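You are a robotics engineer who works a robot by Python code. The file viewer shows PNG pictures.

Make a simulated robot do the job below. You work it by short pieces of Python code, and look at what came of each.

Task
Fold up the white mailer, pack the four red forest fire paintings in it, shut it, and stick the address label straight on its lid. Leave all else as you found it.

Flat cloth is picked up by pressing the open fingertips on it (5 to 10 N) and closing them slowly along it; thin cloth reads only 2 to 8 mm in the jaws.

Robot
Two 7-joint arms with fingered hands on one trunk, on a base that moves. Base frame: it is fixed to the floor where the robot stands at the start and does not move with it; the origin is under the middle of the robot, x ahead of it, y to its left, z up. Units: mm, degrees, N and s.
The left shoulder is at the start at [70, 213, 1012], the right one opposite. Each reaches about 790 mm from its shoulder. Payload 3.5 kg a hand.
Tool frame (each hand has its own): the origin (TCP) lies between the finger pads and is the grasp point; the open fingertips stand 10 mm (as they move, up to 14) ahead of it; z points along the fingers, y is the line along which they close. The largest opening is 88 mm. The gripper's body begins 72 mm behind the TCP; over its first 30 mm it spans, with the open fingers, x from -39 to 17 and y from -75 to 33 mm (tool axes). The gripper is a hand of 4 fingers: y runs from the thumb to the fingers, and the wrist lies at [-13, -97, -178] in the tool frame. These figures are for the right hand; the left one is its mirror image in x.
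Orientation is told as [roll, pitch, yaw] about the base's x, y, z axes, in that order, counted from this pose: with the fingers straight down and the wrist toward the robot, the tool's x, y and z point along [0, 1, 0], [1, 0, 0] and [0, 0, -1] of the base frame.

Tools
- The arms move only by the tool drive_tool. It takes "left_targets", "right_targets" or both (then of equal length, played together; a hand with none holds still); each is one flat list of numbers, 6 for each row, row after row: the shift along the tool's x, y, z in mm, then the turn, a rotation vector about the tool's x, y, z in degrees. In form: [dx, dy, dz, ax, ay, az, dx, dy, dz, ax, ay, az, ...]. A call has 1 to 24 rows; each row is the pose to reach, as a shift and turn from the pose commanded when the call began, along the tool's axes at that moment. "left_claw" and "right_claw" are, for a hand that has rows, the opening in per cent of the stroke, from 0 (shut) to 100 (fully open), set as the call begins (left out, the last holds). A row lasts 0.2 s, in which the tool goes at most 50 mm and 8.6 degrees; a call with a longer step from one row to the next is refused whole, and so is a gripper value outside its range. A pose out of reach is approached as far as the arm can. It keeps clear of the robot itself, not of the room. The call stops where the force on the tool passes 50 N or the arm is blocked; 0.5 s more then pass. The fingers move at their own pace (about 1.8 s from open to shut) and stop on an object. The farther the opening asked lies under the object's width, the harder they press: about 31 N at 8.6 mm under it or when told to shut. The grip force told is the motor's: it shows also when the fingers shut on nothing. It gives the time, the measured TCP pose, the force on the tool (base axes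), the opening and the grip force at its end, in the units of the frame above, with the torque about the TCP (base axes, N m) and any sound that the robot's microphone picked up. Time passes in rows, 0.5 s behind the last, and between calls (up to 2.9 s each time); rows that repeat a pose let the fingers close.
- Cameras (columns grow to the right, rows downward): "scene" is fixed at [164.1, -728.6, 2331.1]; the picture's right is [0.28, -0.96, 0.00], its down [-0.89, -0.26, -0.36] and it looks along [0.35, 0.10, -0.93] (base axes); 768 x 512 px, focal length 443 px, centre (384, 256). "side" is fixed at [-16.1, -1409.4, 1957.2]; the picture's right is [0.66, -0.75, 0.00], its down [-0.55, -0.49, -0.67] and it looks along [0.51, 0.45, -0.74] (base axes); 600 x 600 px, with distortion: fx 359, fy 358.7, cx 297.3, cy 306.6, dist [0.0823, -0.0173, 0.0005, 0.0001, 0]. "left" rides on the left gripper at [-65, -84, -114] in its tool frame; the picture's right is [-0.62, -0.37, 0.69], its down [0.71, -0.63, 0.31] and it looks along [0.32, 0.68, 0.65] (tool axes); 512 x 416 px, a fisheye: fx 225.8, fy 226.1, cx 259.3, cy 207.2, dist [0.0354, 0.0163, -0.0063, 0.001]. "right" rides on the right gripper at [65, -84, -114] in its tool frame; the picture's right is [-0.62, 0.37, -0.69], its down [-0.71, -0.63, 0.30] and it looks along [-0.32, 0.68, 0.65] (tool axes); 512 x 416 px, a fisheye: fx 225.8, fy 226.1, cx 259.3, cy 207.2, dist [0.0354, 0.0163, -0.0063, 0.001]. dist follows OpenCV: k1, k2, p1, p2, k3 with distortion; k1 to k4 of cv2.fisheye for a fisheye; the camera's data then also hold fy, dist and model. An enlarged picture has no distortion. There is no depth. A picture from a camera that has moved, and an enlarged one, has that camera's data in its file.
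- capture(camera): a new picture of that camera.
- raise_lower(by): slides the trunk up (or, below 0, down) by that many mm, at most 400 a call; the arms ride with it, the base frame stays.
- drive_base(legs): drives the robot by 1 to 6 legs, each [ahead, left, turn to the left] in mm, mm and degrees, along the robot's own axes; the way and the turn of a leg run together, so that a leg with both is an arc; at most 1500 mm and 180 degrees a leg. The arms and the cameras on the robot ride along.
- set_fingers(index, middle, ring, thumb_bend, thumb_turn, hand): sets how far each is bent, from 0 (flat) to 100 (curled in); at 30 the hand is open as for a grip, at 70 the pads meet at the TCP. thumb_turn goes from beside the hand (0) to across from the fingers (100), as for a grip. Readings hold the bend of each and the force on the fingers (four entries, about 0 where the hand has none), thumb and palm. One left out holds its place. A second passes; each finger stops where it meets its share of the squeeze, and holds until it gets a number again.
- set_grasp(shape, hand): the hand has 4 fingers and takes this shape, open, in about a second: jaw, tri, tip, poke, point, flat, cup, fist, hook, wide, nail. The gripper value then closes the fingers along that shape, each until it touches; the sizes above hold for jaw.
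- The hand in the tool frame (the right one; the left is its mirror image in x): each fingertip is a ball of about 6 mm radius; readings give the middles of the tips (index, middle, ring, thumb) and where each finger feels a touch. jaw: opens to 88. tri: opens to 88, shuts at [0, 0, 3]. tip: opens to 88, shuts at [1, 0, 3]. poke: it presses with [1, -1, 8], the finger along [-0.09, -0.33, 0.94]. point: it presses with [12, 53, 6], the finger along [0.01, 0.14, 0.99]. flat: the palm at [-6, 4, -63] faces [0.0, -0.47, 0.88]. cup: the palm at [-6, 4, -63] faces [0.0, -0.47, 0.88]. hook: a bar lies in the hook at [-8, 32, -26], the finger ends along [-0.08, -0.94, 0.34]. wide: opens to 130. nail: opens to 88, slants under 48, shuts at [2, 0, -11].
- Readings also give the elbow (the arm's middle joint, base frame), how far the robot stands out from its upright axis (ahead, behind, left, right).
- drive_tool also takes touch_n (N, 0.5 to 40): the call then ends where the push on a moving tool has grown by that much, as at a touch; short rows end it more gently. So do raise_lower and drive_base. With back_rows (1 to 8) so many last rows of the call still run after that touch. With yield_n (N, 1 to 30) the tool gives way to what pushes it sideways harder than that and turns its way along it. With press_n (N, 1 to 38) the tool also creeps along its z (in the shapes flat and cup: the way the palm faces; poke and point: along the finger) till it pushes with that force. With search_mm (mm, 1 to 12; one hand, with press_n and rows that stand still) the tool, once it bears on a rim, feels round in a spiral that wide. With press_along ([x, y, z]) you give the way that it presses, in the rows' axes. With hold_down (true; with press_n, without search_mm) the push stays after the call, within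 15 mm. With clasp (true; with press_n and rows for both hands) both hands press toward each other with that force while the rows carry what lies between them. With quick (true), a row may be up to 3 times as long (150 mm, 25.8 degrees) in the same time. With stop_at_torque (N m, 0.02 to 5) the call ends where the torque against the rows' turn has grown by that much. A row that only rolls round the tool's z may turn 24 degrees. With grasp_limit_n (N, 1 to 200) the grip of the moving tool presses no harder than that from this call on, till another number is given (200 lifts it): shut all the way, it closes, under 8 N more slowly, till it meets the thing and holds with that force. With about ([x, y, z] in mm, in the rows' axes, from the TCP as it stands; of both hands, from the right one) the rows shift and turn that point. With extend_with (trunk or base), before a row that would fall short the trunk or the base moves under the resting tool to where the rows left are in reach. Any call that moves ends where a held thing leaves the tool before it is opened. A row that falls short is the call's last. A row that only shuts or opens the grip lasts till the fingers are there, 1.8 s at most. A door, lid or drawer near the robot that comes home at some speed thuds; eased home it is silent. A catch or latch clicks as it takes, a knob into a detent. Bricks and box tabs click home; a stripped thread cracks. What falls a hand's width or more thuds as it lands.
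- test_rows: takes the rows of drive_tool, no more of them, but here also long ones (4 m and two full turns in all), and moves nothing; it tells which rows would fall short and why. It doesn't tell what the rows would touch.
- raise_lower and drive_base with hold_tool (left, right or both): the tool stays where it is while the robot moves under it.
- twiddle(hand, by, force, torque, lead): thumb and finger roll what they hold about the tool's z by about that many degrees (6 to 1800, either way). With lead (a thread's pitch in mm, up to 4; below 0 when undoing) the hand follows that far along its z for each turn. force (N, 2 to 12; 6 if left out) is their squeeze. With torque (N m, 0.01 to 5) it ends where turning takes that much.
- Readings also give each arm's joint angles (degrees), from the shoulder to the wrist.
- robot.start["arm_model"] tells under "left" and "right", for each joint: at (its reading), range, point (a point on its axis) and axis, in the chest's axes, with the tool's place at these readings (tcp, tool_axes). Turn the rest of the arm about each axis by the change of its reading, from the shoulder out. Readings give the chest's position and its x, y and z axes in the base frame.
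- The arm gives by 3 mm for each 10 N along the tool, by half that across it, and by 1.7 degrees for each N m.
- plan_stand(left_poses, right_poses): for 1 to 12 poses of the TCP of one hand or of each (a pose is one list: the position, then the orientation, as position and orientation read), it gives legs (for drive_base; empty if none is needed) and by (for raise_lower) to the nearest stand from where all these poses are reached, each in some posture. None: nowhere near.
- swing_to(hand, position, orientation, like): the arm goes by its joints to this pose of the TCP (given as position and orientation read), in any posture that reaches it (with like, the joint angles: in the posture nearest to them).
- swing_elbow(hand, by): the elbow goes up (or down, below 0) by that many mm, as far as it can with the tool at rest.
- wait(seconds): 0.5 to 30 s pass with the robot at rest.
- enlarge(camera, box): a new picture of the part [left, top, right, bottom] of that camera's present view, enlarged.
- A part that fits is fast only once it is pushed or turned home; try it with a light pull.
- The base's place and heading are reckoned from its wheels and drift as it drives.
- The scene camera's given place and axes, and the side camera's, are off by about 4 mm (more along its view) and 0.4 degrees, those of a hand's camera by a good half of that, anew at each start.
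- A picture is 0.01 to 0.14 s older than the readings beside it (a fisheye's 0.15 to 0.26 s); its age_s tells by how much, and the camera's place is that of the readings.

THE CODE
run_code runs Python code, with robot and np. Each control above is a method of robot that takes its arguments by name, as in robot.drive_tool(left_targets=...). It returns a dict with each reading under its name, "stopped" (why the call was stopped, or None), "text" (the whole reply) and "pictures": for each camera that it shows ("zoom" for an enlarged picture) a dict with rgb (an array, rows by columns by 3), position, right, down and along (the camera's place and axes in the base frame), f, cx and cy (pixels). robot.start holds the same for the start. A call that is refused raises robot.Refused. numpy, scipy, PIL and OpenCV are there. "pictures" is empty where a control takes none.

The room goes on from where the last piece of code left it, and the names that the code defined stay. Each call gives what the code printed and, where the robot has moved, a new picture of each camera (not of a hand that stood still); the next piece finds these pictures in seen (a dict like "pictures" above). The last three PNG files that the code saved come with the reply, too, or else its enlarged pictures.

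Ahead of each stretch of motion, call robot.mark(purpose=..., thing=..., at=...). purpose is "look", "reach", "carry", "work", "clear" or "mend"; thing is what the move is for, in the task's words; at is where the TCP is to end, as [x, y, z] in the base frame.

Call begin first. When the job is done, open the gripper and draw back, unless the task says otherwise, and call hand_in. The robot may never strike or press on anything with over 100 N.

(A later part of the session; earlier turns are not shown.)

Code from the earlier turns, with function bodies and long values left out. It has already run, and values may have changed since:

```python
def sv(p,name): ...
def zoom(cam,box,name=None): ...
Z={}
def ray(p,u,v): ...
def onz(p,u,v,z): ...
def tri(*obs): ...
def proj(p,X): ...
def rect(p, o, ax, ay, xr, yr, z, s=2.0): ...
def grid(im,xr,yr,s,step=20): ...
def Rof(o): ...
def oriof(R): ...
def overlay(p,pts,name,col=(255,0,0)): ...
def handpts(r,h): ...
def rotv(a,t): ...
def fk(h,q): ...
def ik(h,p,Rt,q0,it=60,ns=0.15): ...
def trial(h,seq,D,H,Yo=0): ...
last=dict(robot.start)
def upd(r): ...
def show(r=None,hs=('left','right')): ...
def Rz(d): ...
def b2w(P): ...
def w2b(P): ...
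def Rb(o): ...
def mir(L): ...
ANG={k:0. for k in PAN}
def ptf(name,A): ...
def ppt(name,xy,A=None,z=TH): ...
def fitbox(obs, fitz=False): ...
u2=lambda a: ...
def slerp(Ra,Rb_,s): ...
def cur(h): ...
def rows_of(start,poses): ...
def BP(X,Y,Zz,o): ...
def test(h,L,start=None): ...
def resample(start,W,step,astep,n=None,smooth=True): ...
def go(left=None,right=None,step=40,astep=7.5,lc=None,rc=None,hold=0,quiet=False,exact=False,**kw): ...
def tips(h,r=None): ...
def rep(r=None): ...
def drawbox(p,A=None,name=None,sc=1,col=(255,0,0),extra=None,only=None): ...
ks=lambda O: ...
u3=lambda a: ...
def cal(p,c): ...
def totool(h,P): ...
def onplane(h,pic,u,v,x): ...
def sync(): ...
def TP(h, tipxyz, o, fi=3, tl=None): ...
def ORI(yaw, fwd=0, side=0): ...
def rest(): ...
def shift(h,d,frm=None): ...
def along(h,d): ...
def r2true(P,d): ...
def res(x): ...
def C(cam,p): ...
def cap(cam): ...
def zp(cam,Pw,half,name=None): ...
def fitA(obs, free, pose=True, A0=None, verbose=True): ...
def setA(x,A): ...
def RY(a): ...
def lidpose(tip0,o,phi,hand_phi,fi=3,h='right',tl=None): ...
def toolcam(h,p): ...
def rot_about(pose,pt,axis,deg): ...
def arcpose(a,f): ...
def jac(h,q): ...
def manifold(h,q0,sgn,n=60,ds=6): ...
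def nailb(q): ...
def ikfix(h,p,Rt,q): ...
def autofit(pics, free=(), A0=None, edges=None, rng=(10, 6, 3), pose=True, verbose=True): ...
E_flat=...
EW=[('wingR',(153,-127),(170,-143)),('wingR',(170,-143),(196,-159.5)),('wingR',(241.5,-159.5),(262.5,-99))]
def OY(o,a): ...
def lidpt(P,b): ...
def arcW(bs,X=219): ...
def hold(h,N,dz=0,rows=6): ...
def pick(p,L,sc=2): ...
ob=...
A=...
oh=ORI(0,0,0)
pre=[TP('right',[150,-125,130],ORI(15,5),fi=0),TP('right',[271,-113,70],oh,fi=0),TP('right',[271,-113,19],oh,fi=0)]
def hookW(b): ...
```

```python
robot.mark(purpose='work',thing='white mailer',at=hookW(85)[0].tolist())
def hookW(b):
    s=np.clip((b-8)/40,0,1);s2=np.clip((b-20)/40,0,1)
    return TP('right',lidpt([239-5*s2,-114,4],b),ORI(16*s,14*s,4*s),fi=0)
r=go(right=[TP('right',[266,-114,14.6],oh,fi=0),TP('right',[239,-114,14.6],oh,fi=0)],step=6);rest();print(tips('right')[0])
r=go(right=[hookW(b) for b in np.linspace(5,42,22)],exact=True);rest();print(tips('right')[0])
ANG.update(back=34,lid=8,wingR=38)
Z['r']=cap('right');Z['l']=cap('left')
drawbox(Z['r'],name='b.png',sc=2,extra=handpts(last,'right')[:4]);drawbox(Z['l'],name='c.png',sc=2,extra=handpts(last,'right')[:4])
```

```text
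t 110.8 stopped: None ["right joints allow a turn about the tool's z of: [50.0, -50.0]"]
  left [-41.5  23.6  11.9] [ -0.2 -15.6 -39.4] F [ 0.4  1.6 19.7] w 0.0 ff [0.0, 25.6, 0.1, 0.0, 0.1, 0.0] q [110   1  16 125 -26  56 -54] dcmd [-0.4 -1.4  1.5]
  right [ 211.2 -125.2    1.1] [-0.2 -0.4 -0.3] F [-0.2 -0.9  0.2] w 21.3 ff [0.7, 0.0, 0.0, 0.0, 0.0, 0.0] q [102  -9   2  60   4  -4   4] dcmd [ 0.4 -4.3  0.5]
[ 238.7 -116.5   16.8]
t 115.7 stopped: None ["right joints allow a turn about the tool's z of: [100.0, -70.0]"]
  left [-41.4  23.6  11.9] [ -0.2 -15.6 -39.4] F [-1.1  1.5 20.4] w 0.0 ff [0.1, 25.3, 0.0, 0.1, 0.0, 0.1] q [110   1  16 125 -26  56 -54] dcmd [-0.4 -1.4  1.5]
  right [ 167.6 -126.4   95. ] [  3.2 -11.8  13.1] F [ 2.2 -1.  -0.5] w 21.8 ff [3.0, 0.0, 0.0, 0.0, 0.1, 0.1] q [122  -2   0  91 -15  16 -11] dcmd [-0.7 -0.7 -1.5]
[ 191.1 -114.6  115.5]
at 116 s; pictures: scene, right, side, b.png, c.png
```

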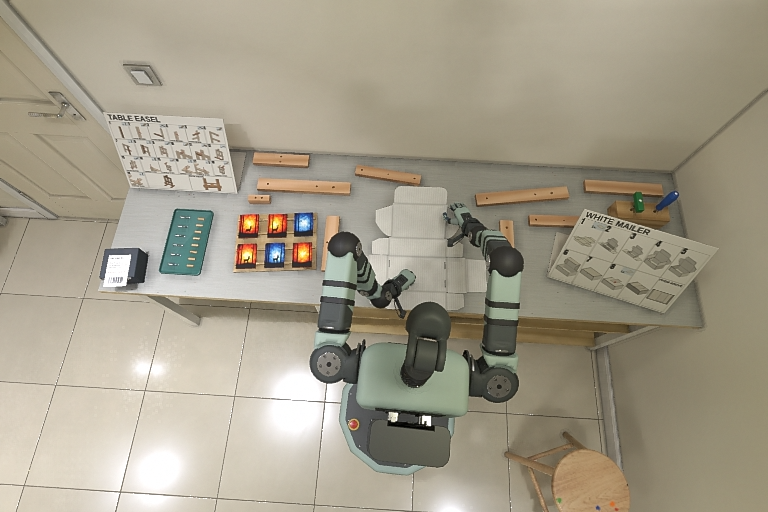

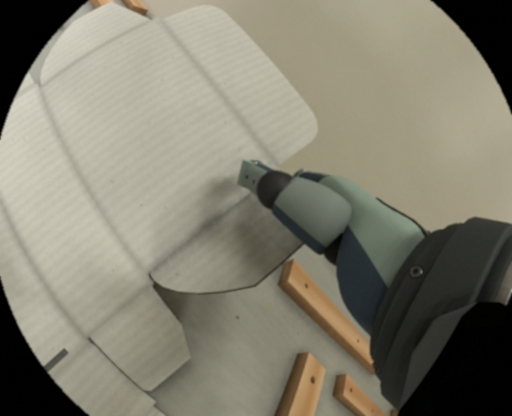

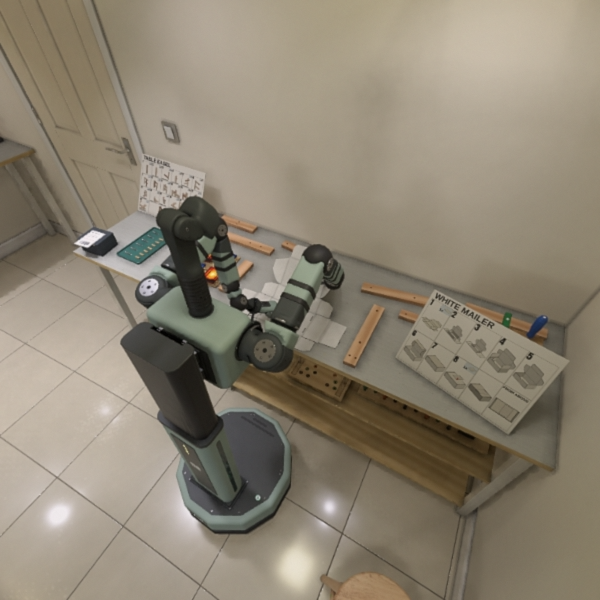

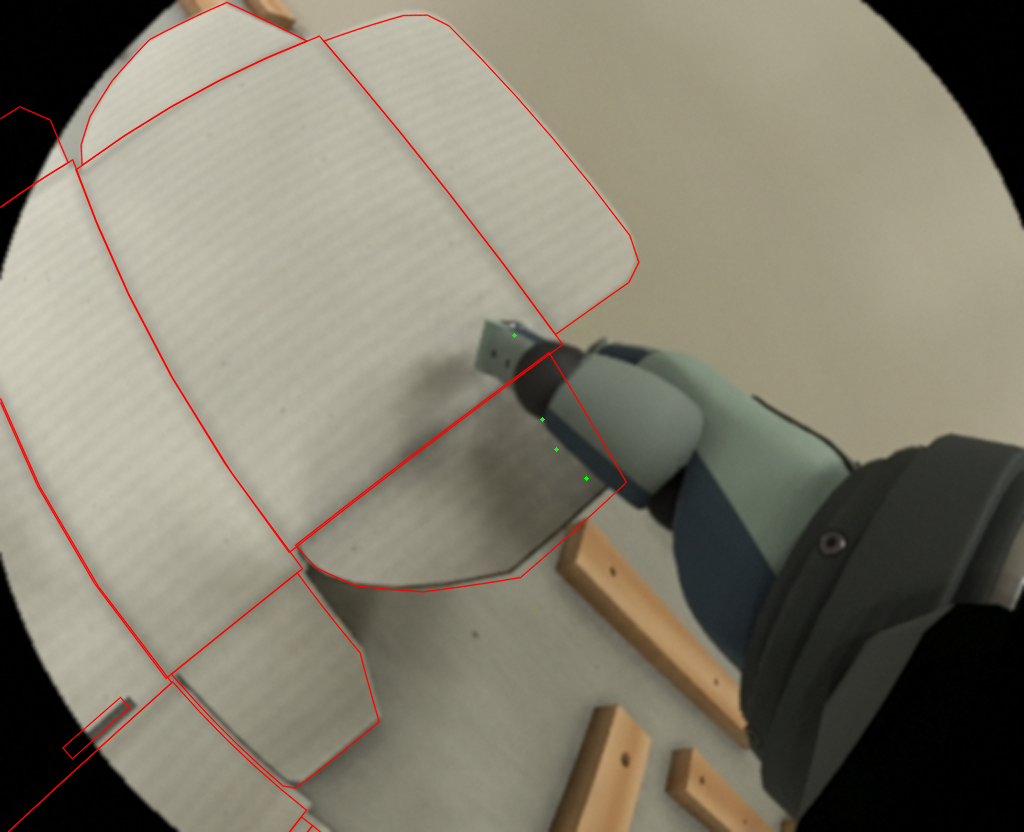

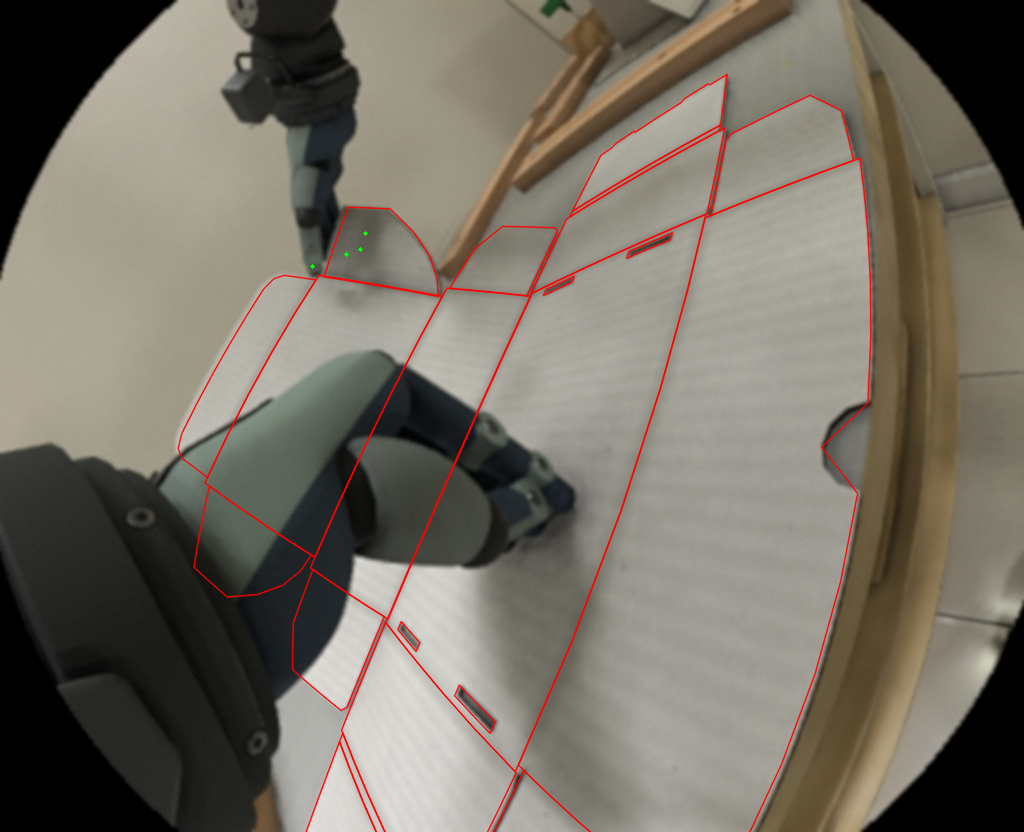

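```python
def hookW(b):
    s=np.clip((b-8)/40,0,1);s2=np.clip((b-20)/40,0,1);s3=np.clip((b-50)/55,0,1)
    return TP('right',lidpt([239-5*s2,-114-1*s3,4],b),ORI(16*s+24*s3,14*s-16*s3,4*s),fi=0)
test('right',[hookW(b) for b in range(46,134,6)])
r=go(right=[hookW(b) for b in np.linspace(44,92,24)],exact=True);rest();print(tips('right')[0])
ANG.update(back=83,lid=13,wingR=42)
Z['r']=cap('right');Z['l']=cap('left')
drawbox(Z['r'],name='b.png',sc=2,extra=handpts(last,'right')[:4]);drawbox(Z['l'],name='c.png',sc=2,extra=handpts(last,'right')[:4])
```

```text
right every row is in reach
t 121.0 stopped: None ["right joints allow a turn about the tool's z of: [40.0, -100.0]"]
  left [-41.4  23.6  11.9] [ -0.2 -15.6 -39.4] F [-0.6  2.7 19.6] w 0.0 ff [0.0, 0.1, 0.1, 0.0, 0.0, 0.0] q [110   1  16 125 -26  56 -54] dcmd [-0.4 -1.3  1.5]
  right [  37.2 -137.2  152.2] [ 4.  -2.3 34.1] F [ 1.7 -2.8  0.6] w 21.8 ff [2.7, 0.0, 0.0, 0.0, 0.1, 0.0] q [142   2  -8 114 -33   1 -35] dcmd [-0.7 -2.2  0. ]
[  56.5 -116.6  168.4]
at 121 s; pictures: scene, right, side, b.png, c.png
```

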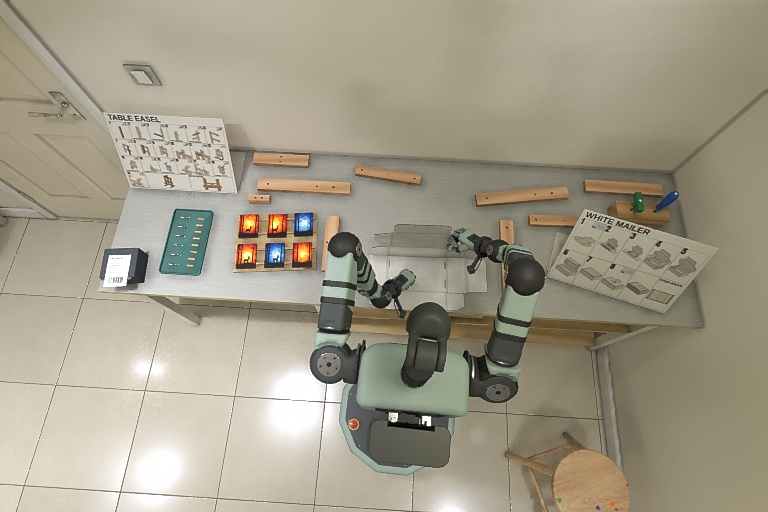

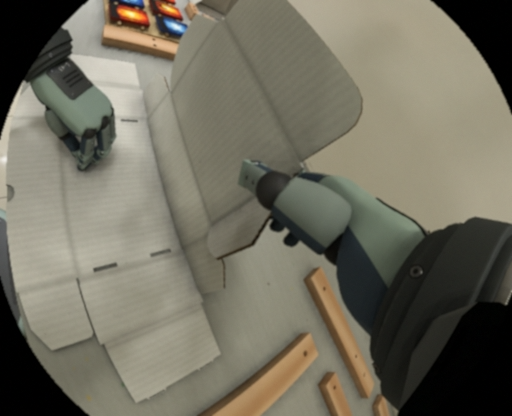

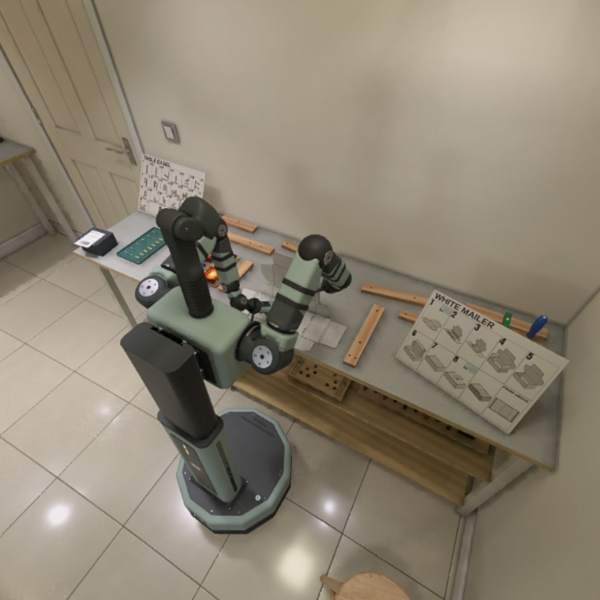

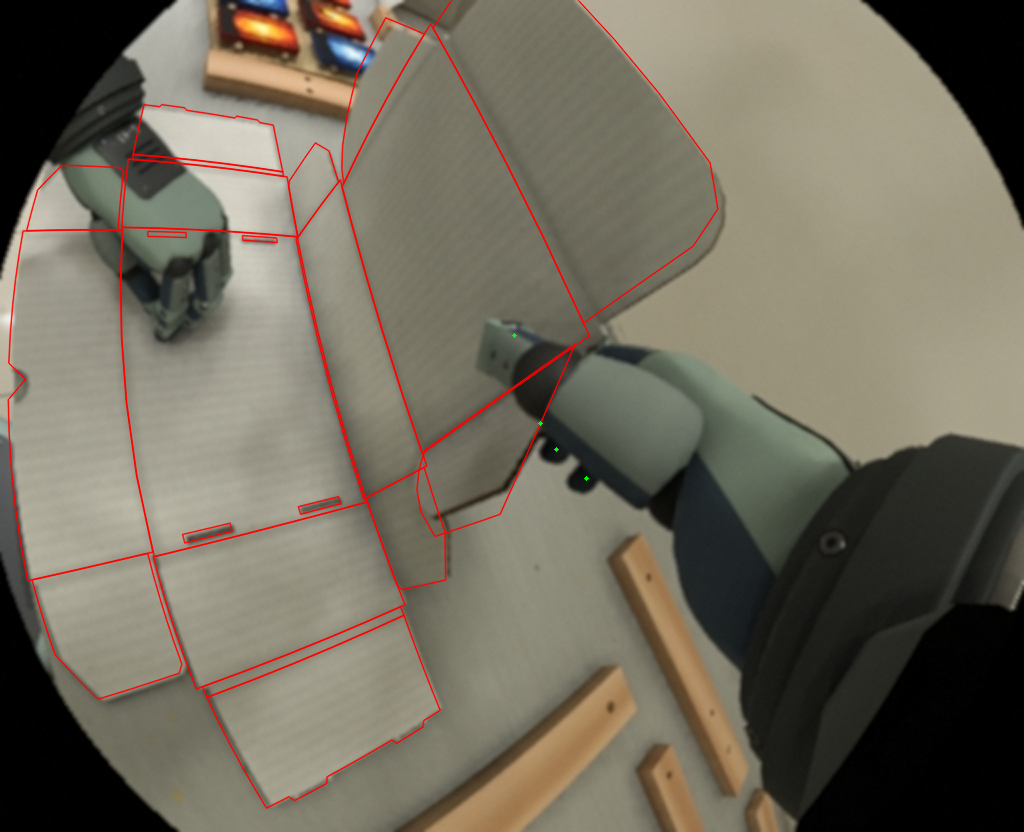

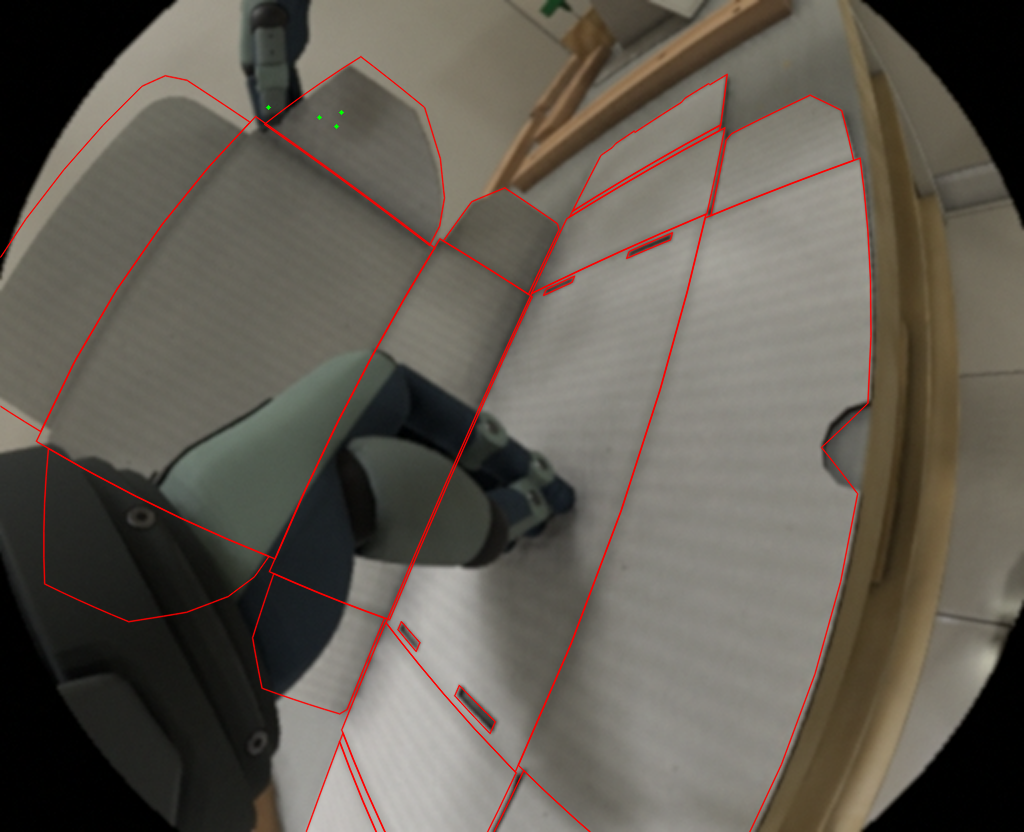

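```python
def hookW(b):
    s3=np.clip((b-50)/55,0,1)
    return TP('right',lidpt([234,-117,4.5],b),ORI(16+22*s3,14-16*s3,4),fi=0)
r=go(right=[hookW(b) for b in np.linspace(94,122,16)],exact=True);rest();print(tips('right')[0])
ANG.update(back=112,lid=11,wingR=50)
Z['r']=cap('right');Z['l']=cap('left');Z['s']=zp('scene',b2w([20,0,60]),60)
drawbox(Z['s'],name='a.png',sc=2,extra=handpts(last,'right')[:4]);drawbox(Z['r'],name='b.png',sc=2,extra=handpts(last,'right')[:4]);drawbox(Z['l'],name='c.png',sc=2,extra=handpts(last,'right')[:4])
```

```text
t 124.6 stopped: None ["right joints allow a turn about the tool's z of: [30.0, -160.0]"]
  left [-41.4  23.6  11.9] [ -0.2 -15.6 -39.4] F [ 0.9  1.4 19.4] w 0.0 ff [0.0, 0.1, 0.0, 0.0, 0.0, 0.0] q [110   1  16 125 -26  56 -54] dcmd [-0.4 -1.3  1.5]
  right [ -44.1 -139.1  125.8] [ 3.7  1.9 38.2] F [ 0.5 -1.9  0.9] w 21.1 ff [1.6, 0.1, 0.0, 0.0, 0.0, 0.0] q [144   2 -11 129 -34   6 -46] dcmd [-1.3 -1.3 -1.5]
[ -25.2 -116.3  138.7]
at 125 s; pictures: scene, right, side, a.png, b.png, c.png
```

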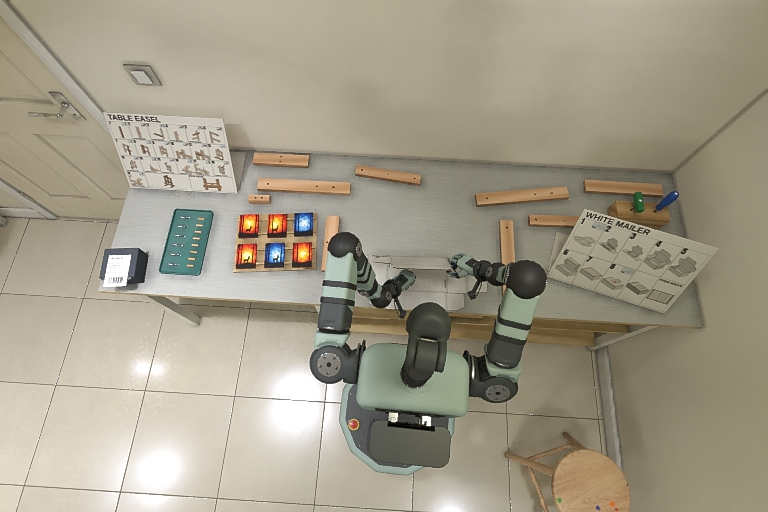

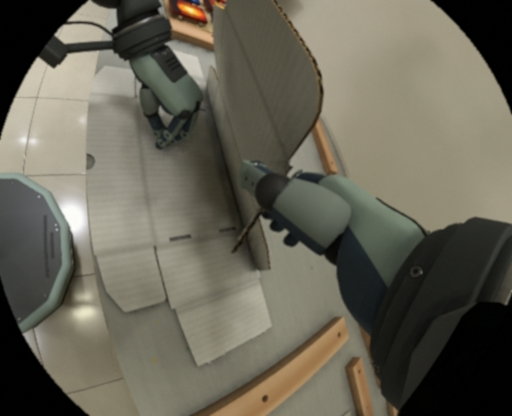

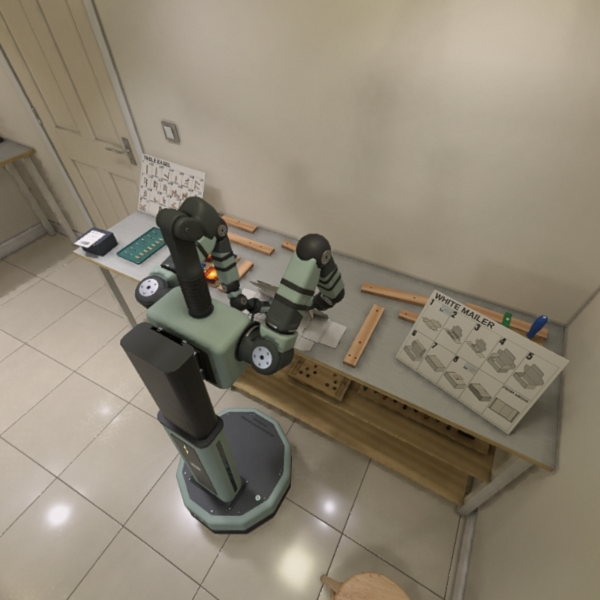

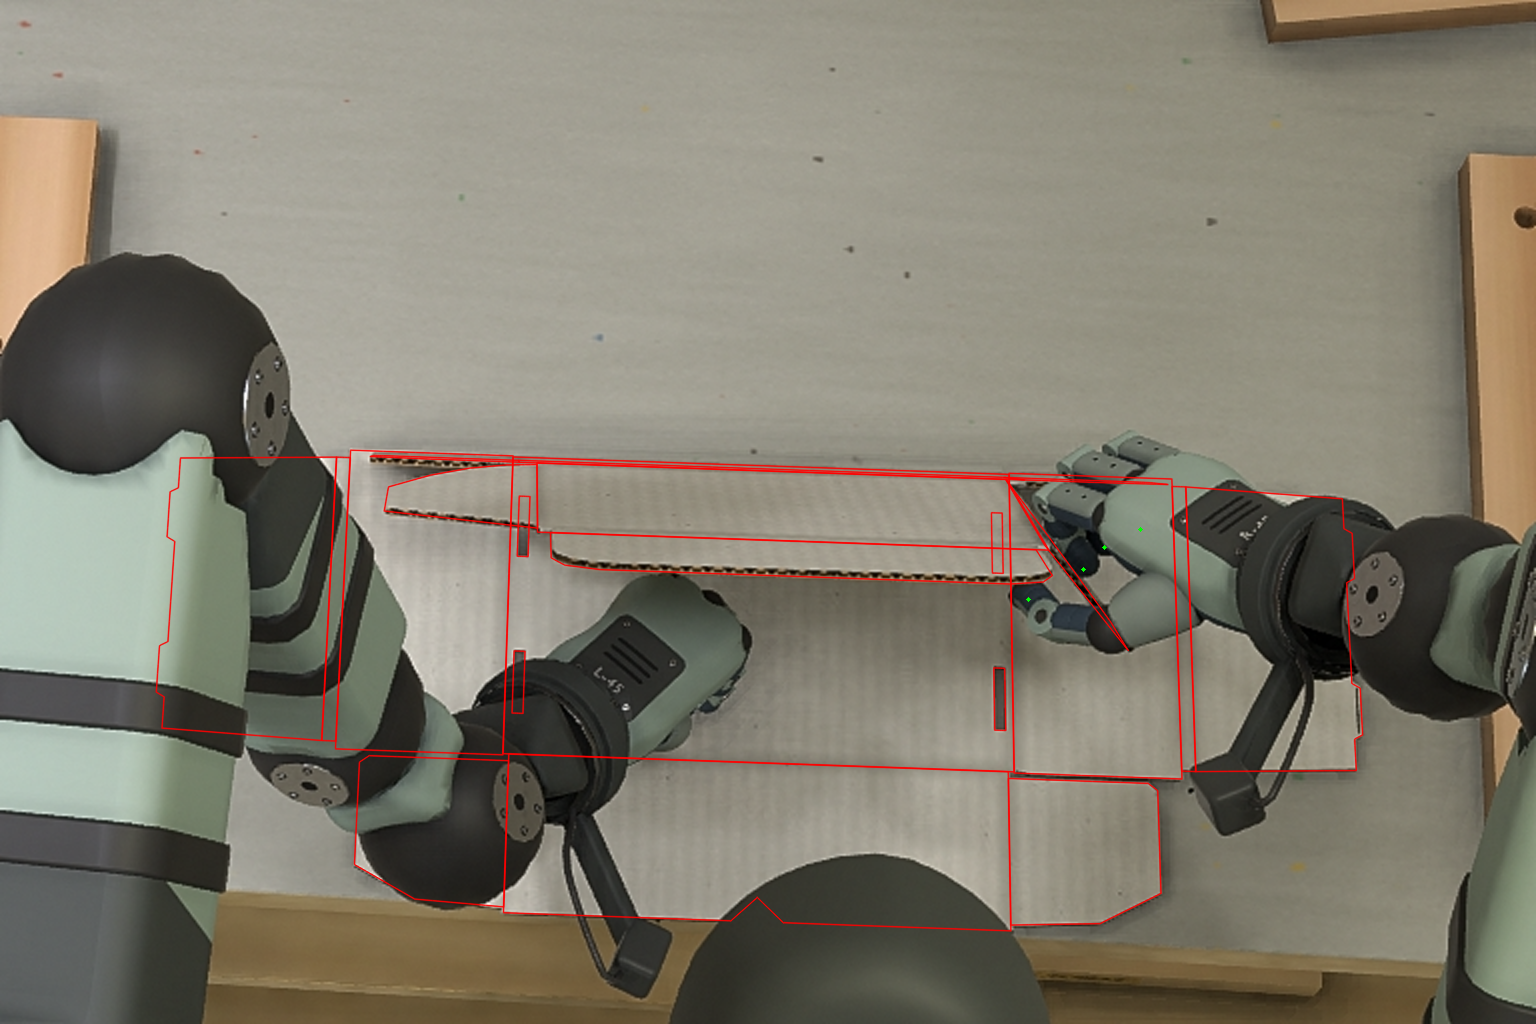

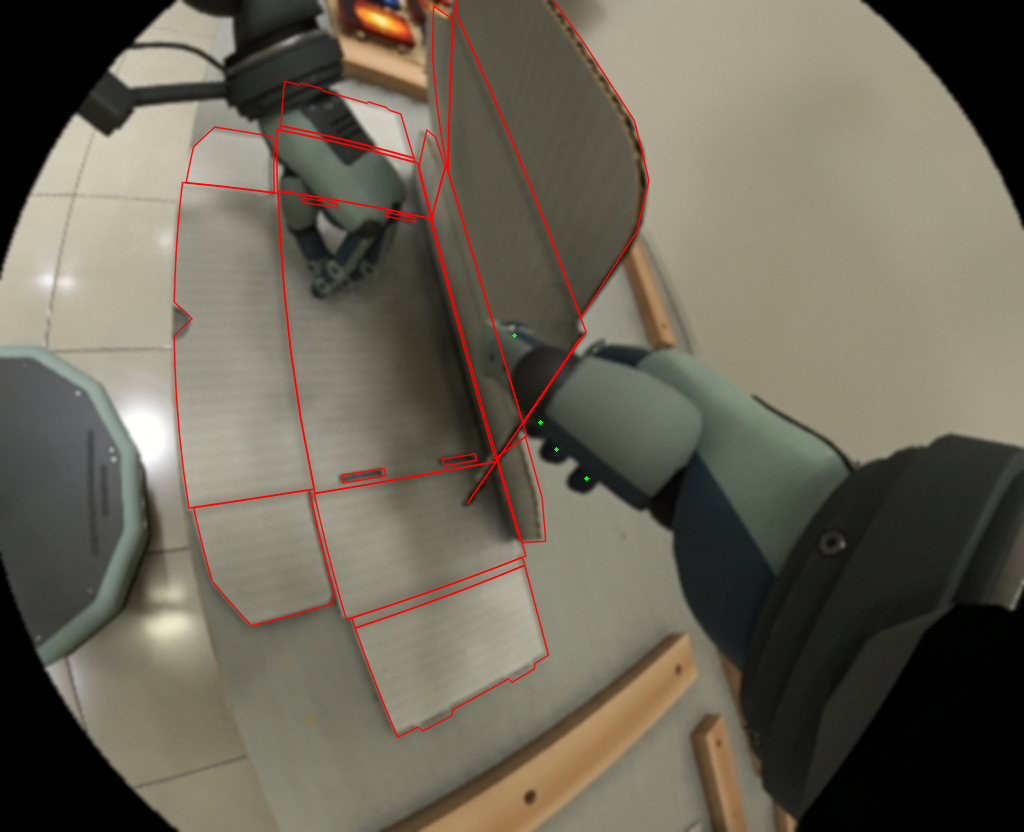

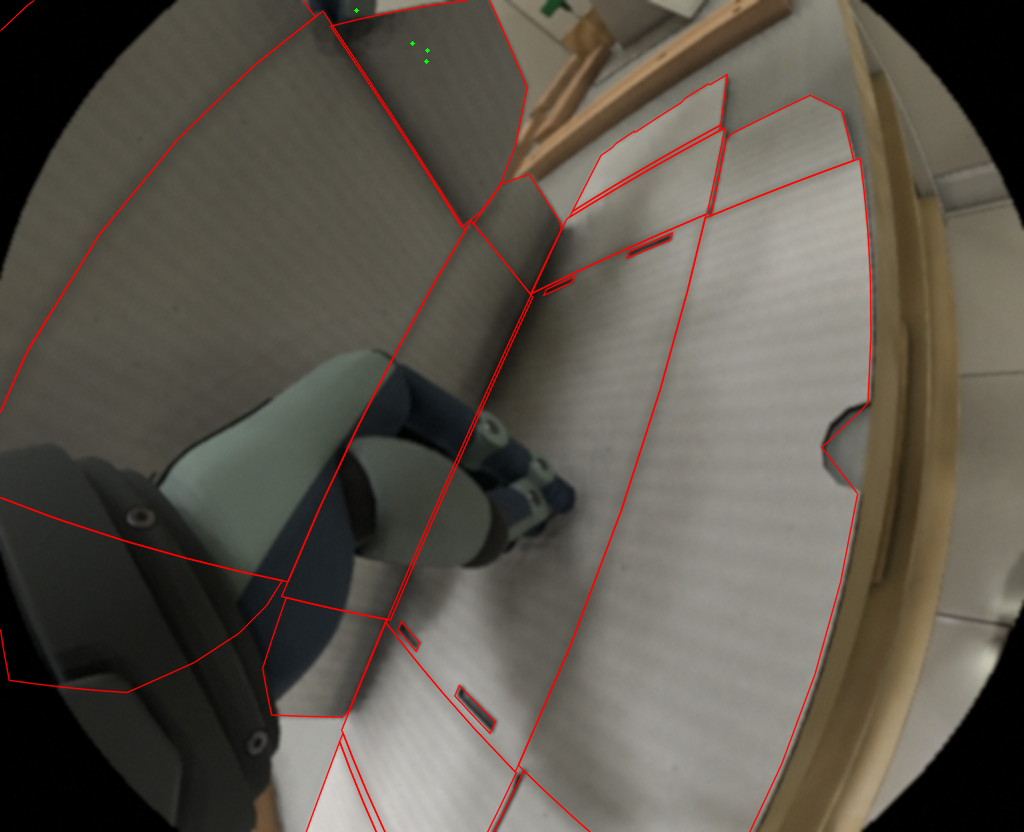

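```python
robot.mark(purpose='clear',thing='white mailer',at=hookW(74)[0].tolist())
r=go(right=[hookW(b) for b in np.linspace(118,74,11)],exact=True);rest();print(tips('right')[0])
ANG.update(back=87,lid=0,wingR=32,tuck=0)
Z['r']=cap('right');Z['l']=cap('left');Z['s']=zp('scene',b2w([40,0,60]),60)
drawbox(Z['s'],name='a.png',sc=2,extra=handpts(last,'right')[:4]);drawbox(Z['r'],name='b.png',sc=2,extra=handpts(last,'right')[:4]);drawbox(Z['l'],name='c.png',sc=2,extra=handpts(last,'right')[:4])
```

```text
t 127.1 stopped: None ["right joints allow a turn about the tool's z of: [50.0, -90.0]"]
  left [-41.5  23.5  11.9] [ -0.4 -15.6 -39.4] F [ 1.1  1.2 19.7] w 0.0 ff [0.1, 0.1, 0.1, 0.0, 0.0, 0.0] q [110   1  16 125 -26  56 -54] dcmd [-0.5 -1.4  1.5]
  right [  90.8 -133.5  143.8] [ 3.8 -6.9 25.6] F [ 0.3 -0.5  0.2] w 21.1 ff [0.5, 0.0, 0.0, 0.0, 0.0, 0.1] q [136   2  -5 107 -28   7 -26] dcmd [ 1.6 -1.1 -1.2]
[ 111.4 -115.7  162.2]
at 127 s; pictures: scene, right, side, a.png, b.png, c.png
```

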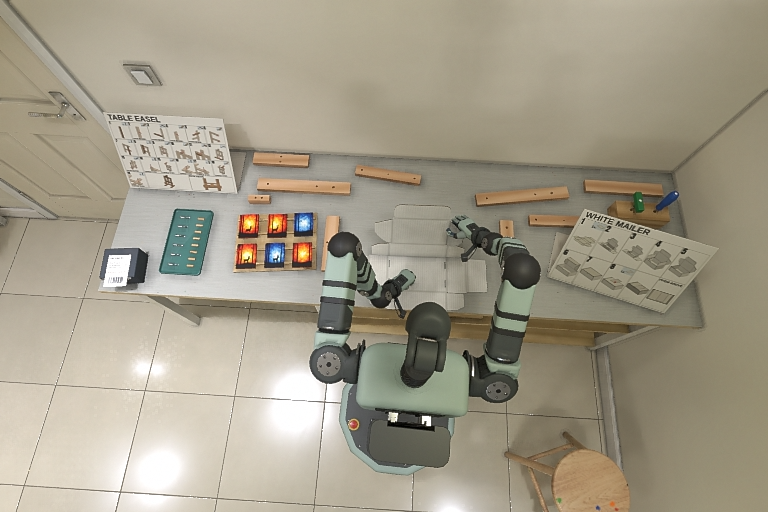

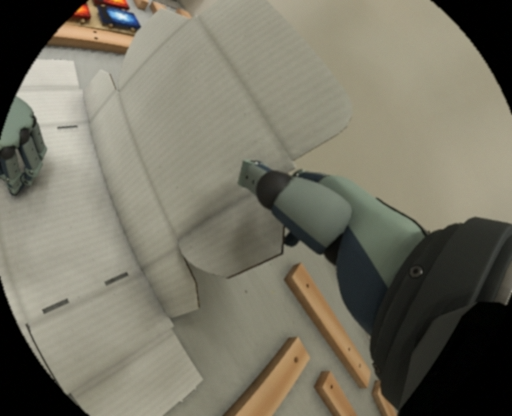

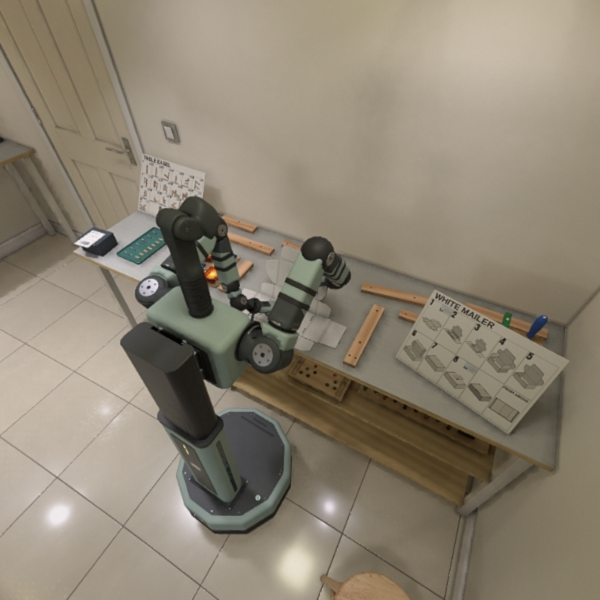

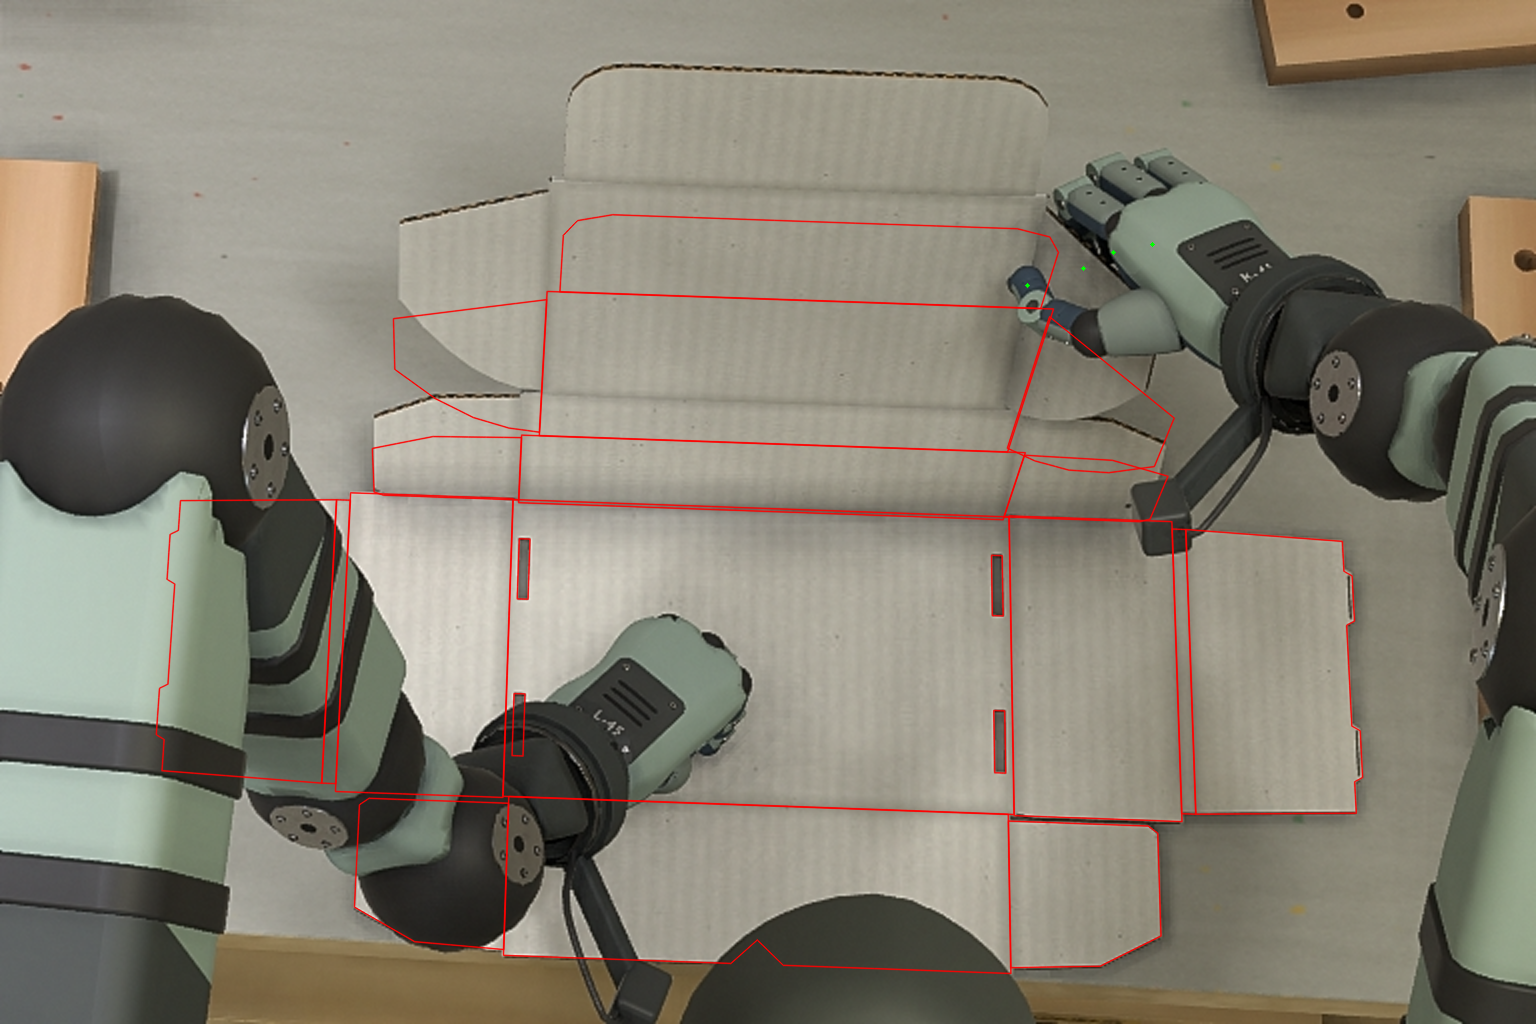

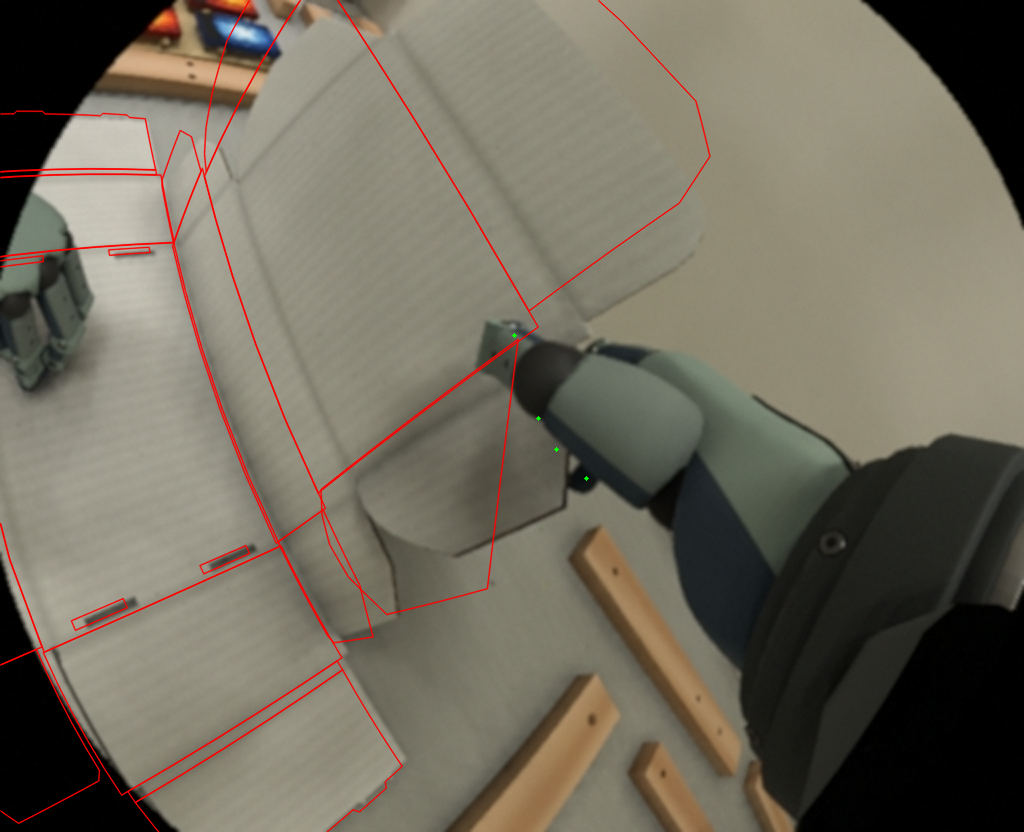

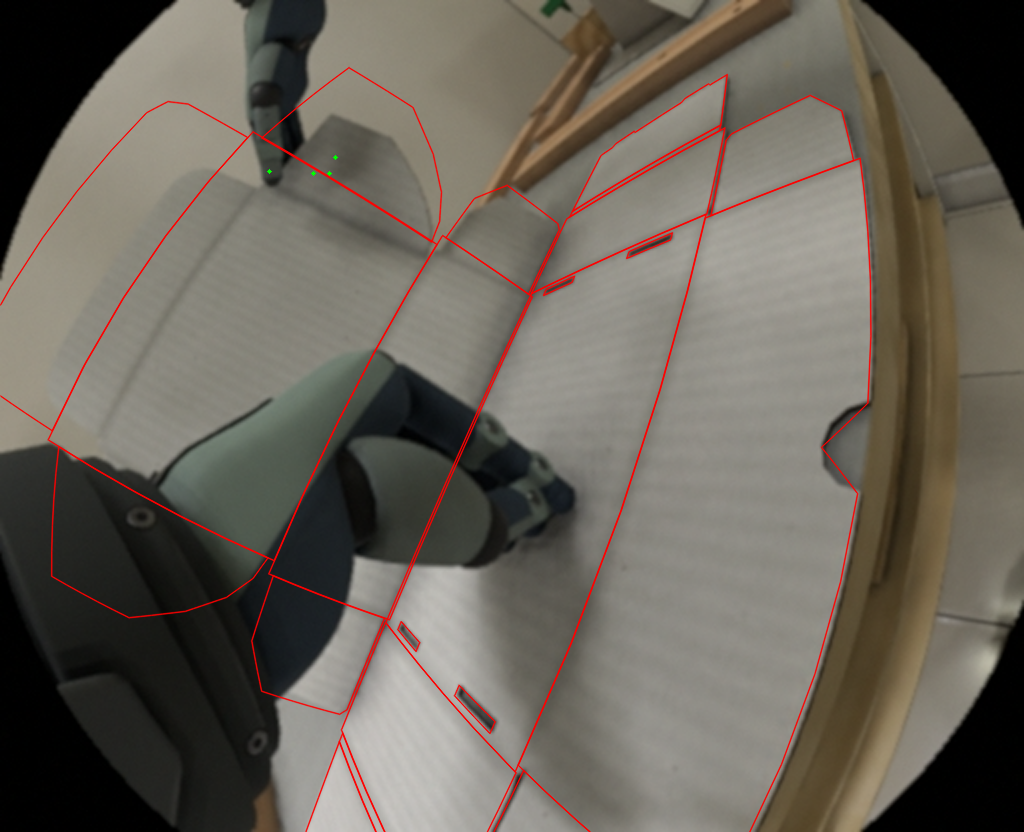

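```python
oL=ORI(-55,0)
Wr=[hookW(66),TP('right',lidpt([280,-118,4],64),ORI(22,10,4),fi=0),TP('right',[160,-135,235],ORI(20,5,0),fi=0)]
Wl=[shift('left',[0,0,30]),BP(-15,140,45,ORI(-48,7)),BP(5,218,24,oL)]
test('right',Wr);test('left',Wl+[BP(5,218,10,oL)])
robot.mark(purpose='clear',thing='white mailer',at=Wr[-1][0].tolist())
r=go(right=Wr,step=20);rest()
robot.mark(purpose='reach',thing='white mailer',at=BP(5,218,12,oL)[0].tolist())
r=go(left=Wl,step=35);rest();print(tips('left'))
ANG.update(back=60,lid=0,wingR=32,tuck=0)
Z['r']=cap('right');Z['l']=cap('left');Z['s']=zp('scene',b2w([60,0,60]),64)
drawbox(Z['s'],name='a.png',sc=2,extra=handpts(last,'right')[:4]);drawbox(Z['l'],name='c.png',sc=2,extra=handpts(last,'right')[:4])
```

```text
right every row is in reach
left every row is in reach
t 129.3 stopped: None ["right joints allow a turn about the tool's z of: [40.0, -80.0]"]
  left [-41.5  23.5  11.9] [ -0.3 -15.6 -39.4] F [ 1.3  1.9 19.6] w 0.0 ff [0.0, 0.1, 0.0, 0.1, 0.1, 0.0] q [110   1  16 125 -25  56 -54] dcmd [-0.5 -1.4  1.5]
  right [ 135.4 -151.1  219.2] [ 0.  -5.2 20. ] F [-0.6  0.4 -1.1] w 21.0 ff [0.1, 0.0, 0.1, 0.1, 0.0, 0.0] q [143  -2  -6  96 -22  -6 -14] dcmd [-1.7 -0.1 -0.3]
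t 131.2 stopped: None ["left joints allow a turn about the tool's z of: [150.0, -280.0]"]
  left [  4.6 218.6  16.8] [ -0.3   0.3 -55.3] F [0.  0.  0.3] w 0.0 ff [0.0, 0.0, 0.0, 0.0, 0.0, 0.0] q [122  19 -10 113 -34   4 -72] dcmd [-0.4  0.6 -7.2]
  right [ 137.7 -151.5  217.2] [-0.  -5.1 20. ] F [-0.1 -1.6  0.5] w 21.0 ff [0.0, 0.0, 0.0, 0.1, 0.1, 0.1] q [143  -2  -6  97 -22  -6 -14] dcmd [ 2.1 -0.7 -1. ]
[[  1.2 217.4  14.6]
 [ 13.8 223.1  15.3]
 [ 26.3 229.3  16.9]
 [  8.2 217.4  17.6]]
at 131 s; pictures: scene, right, left, side, a.png, c.png
```

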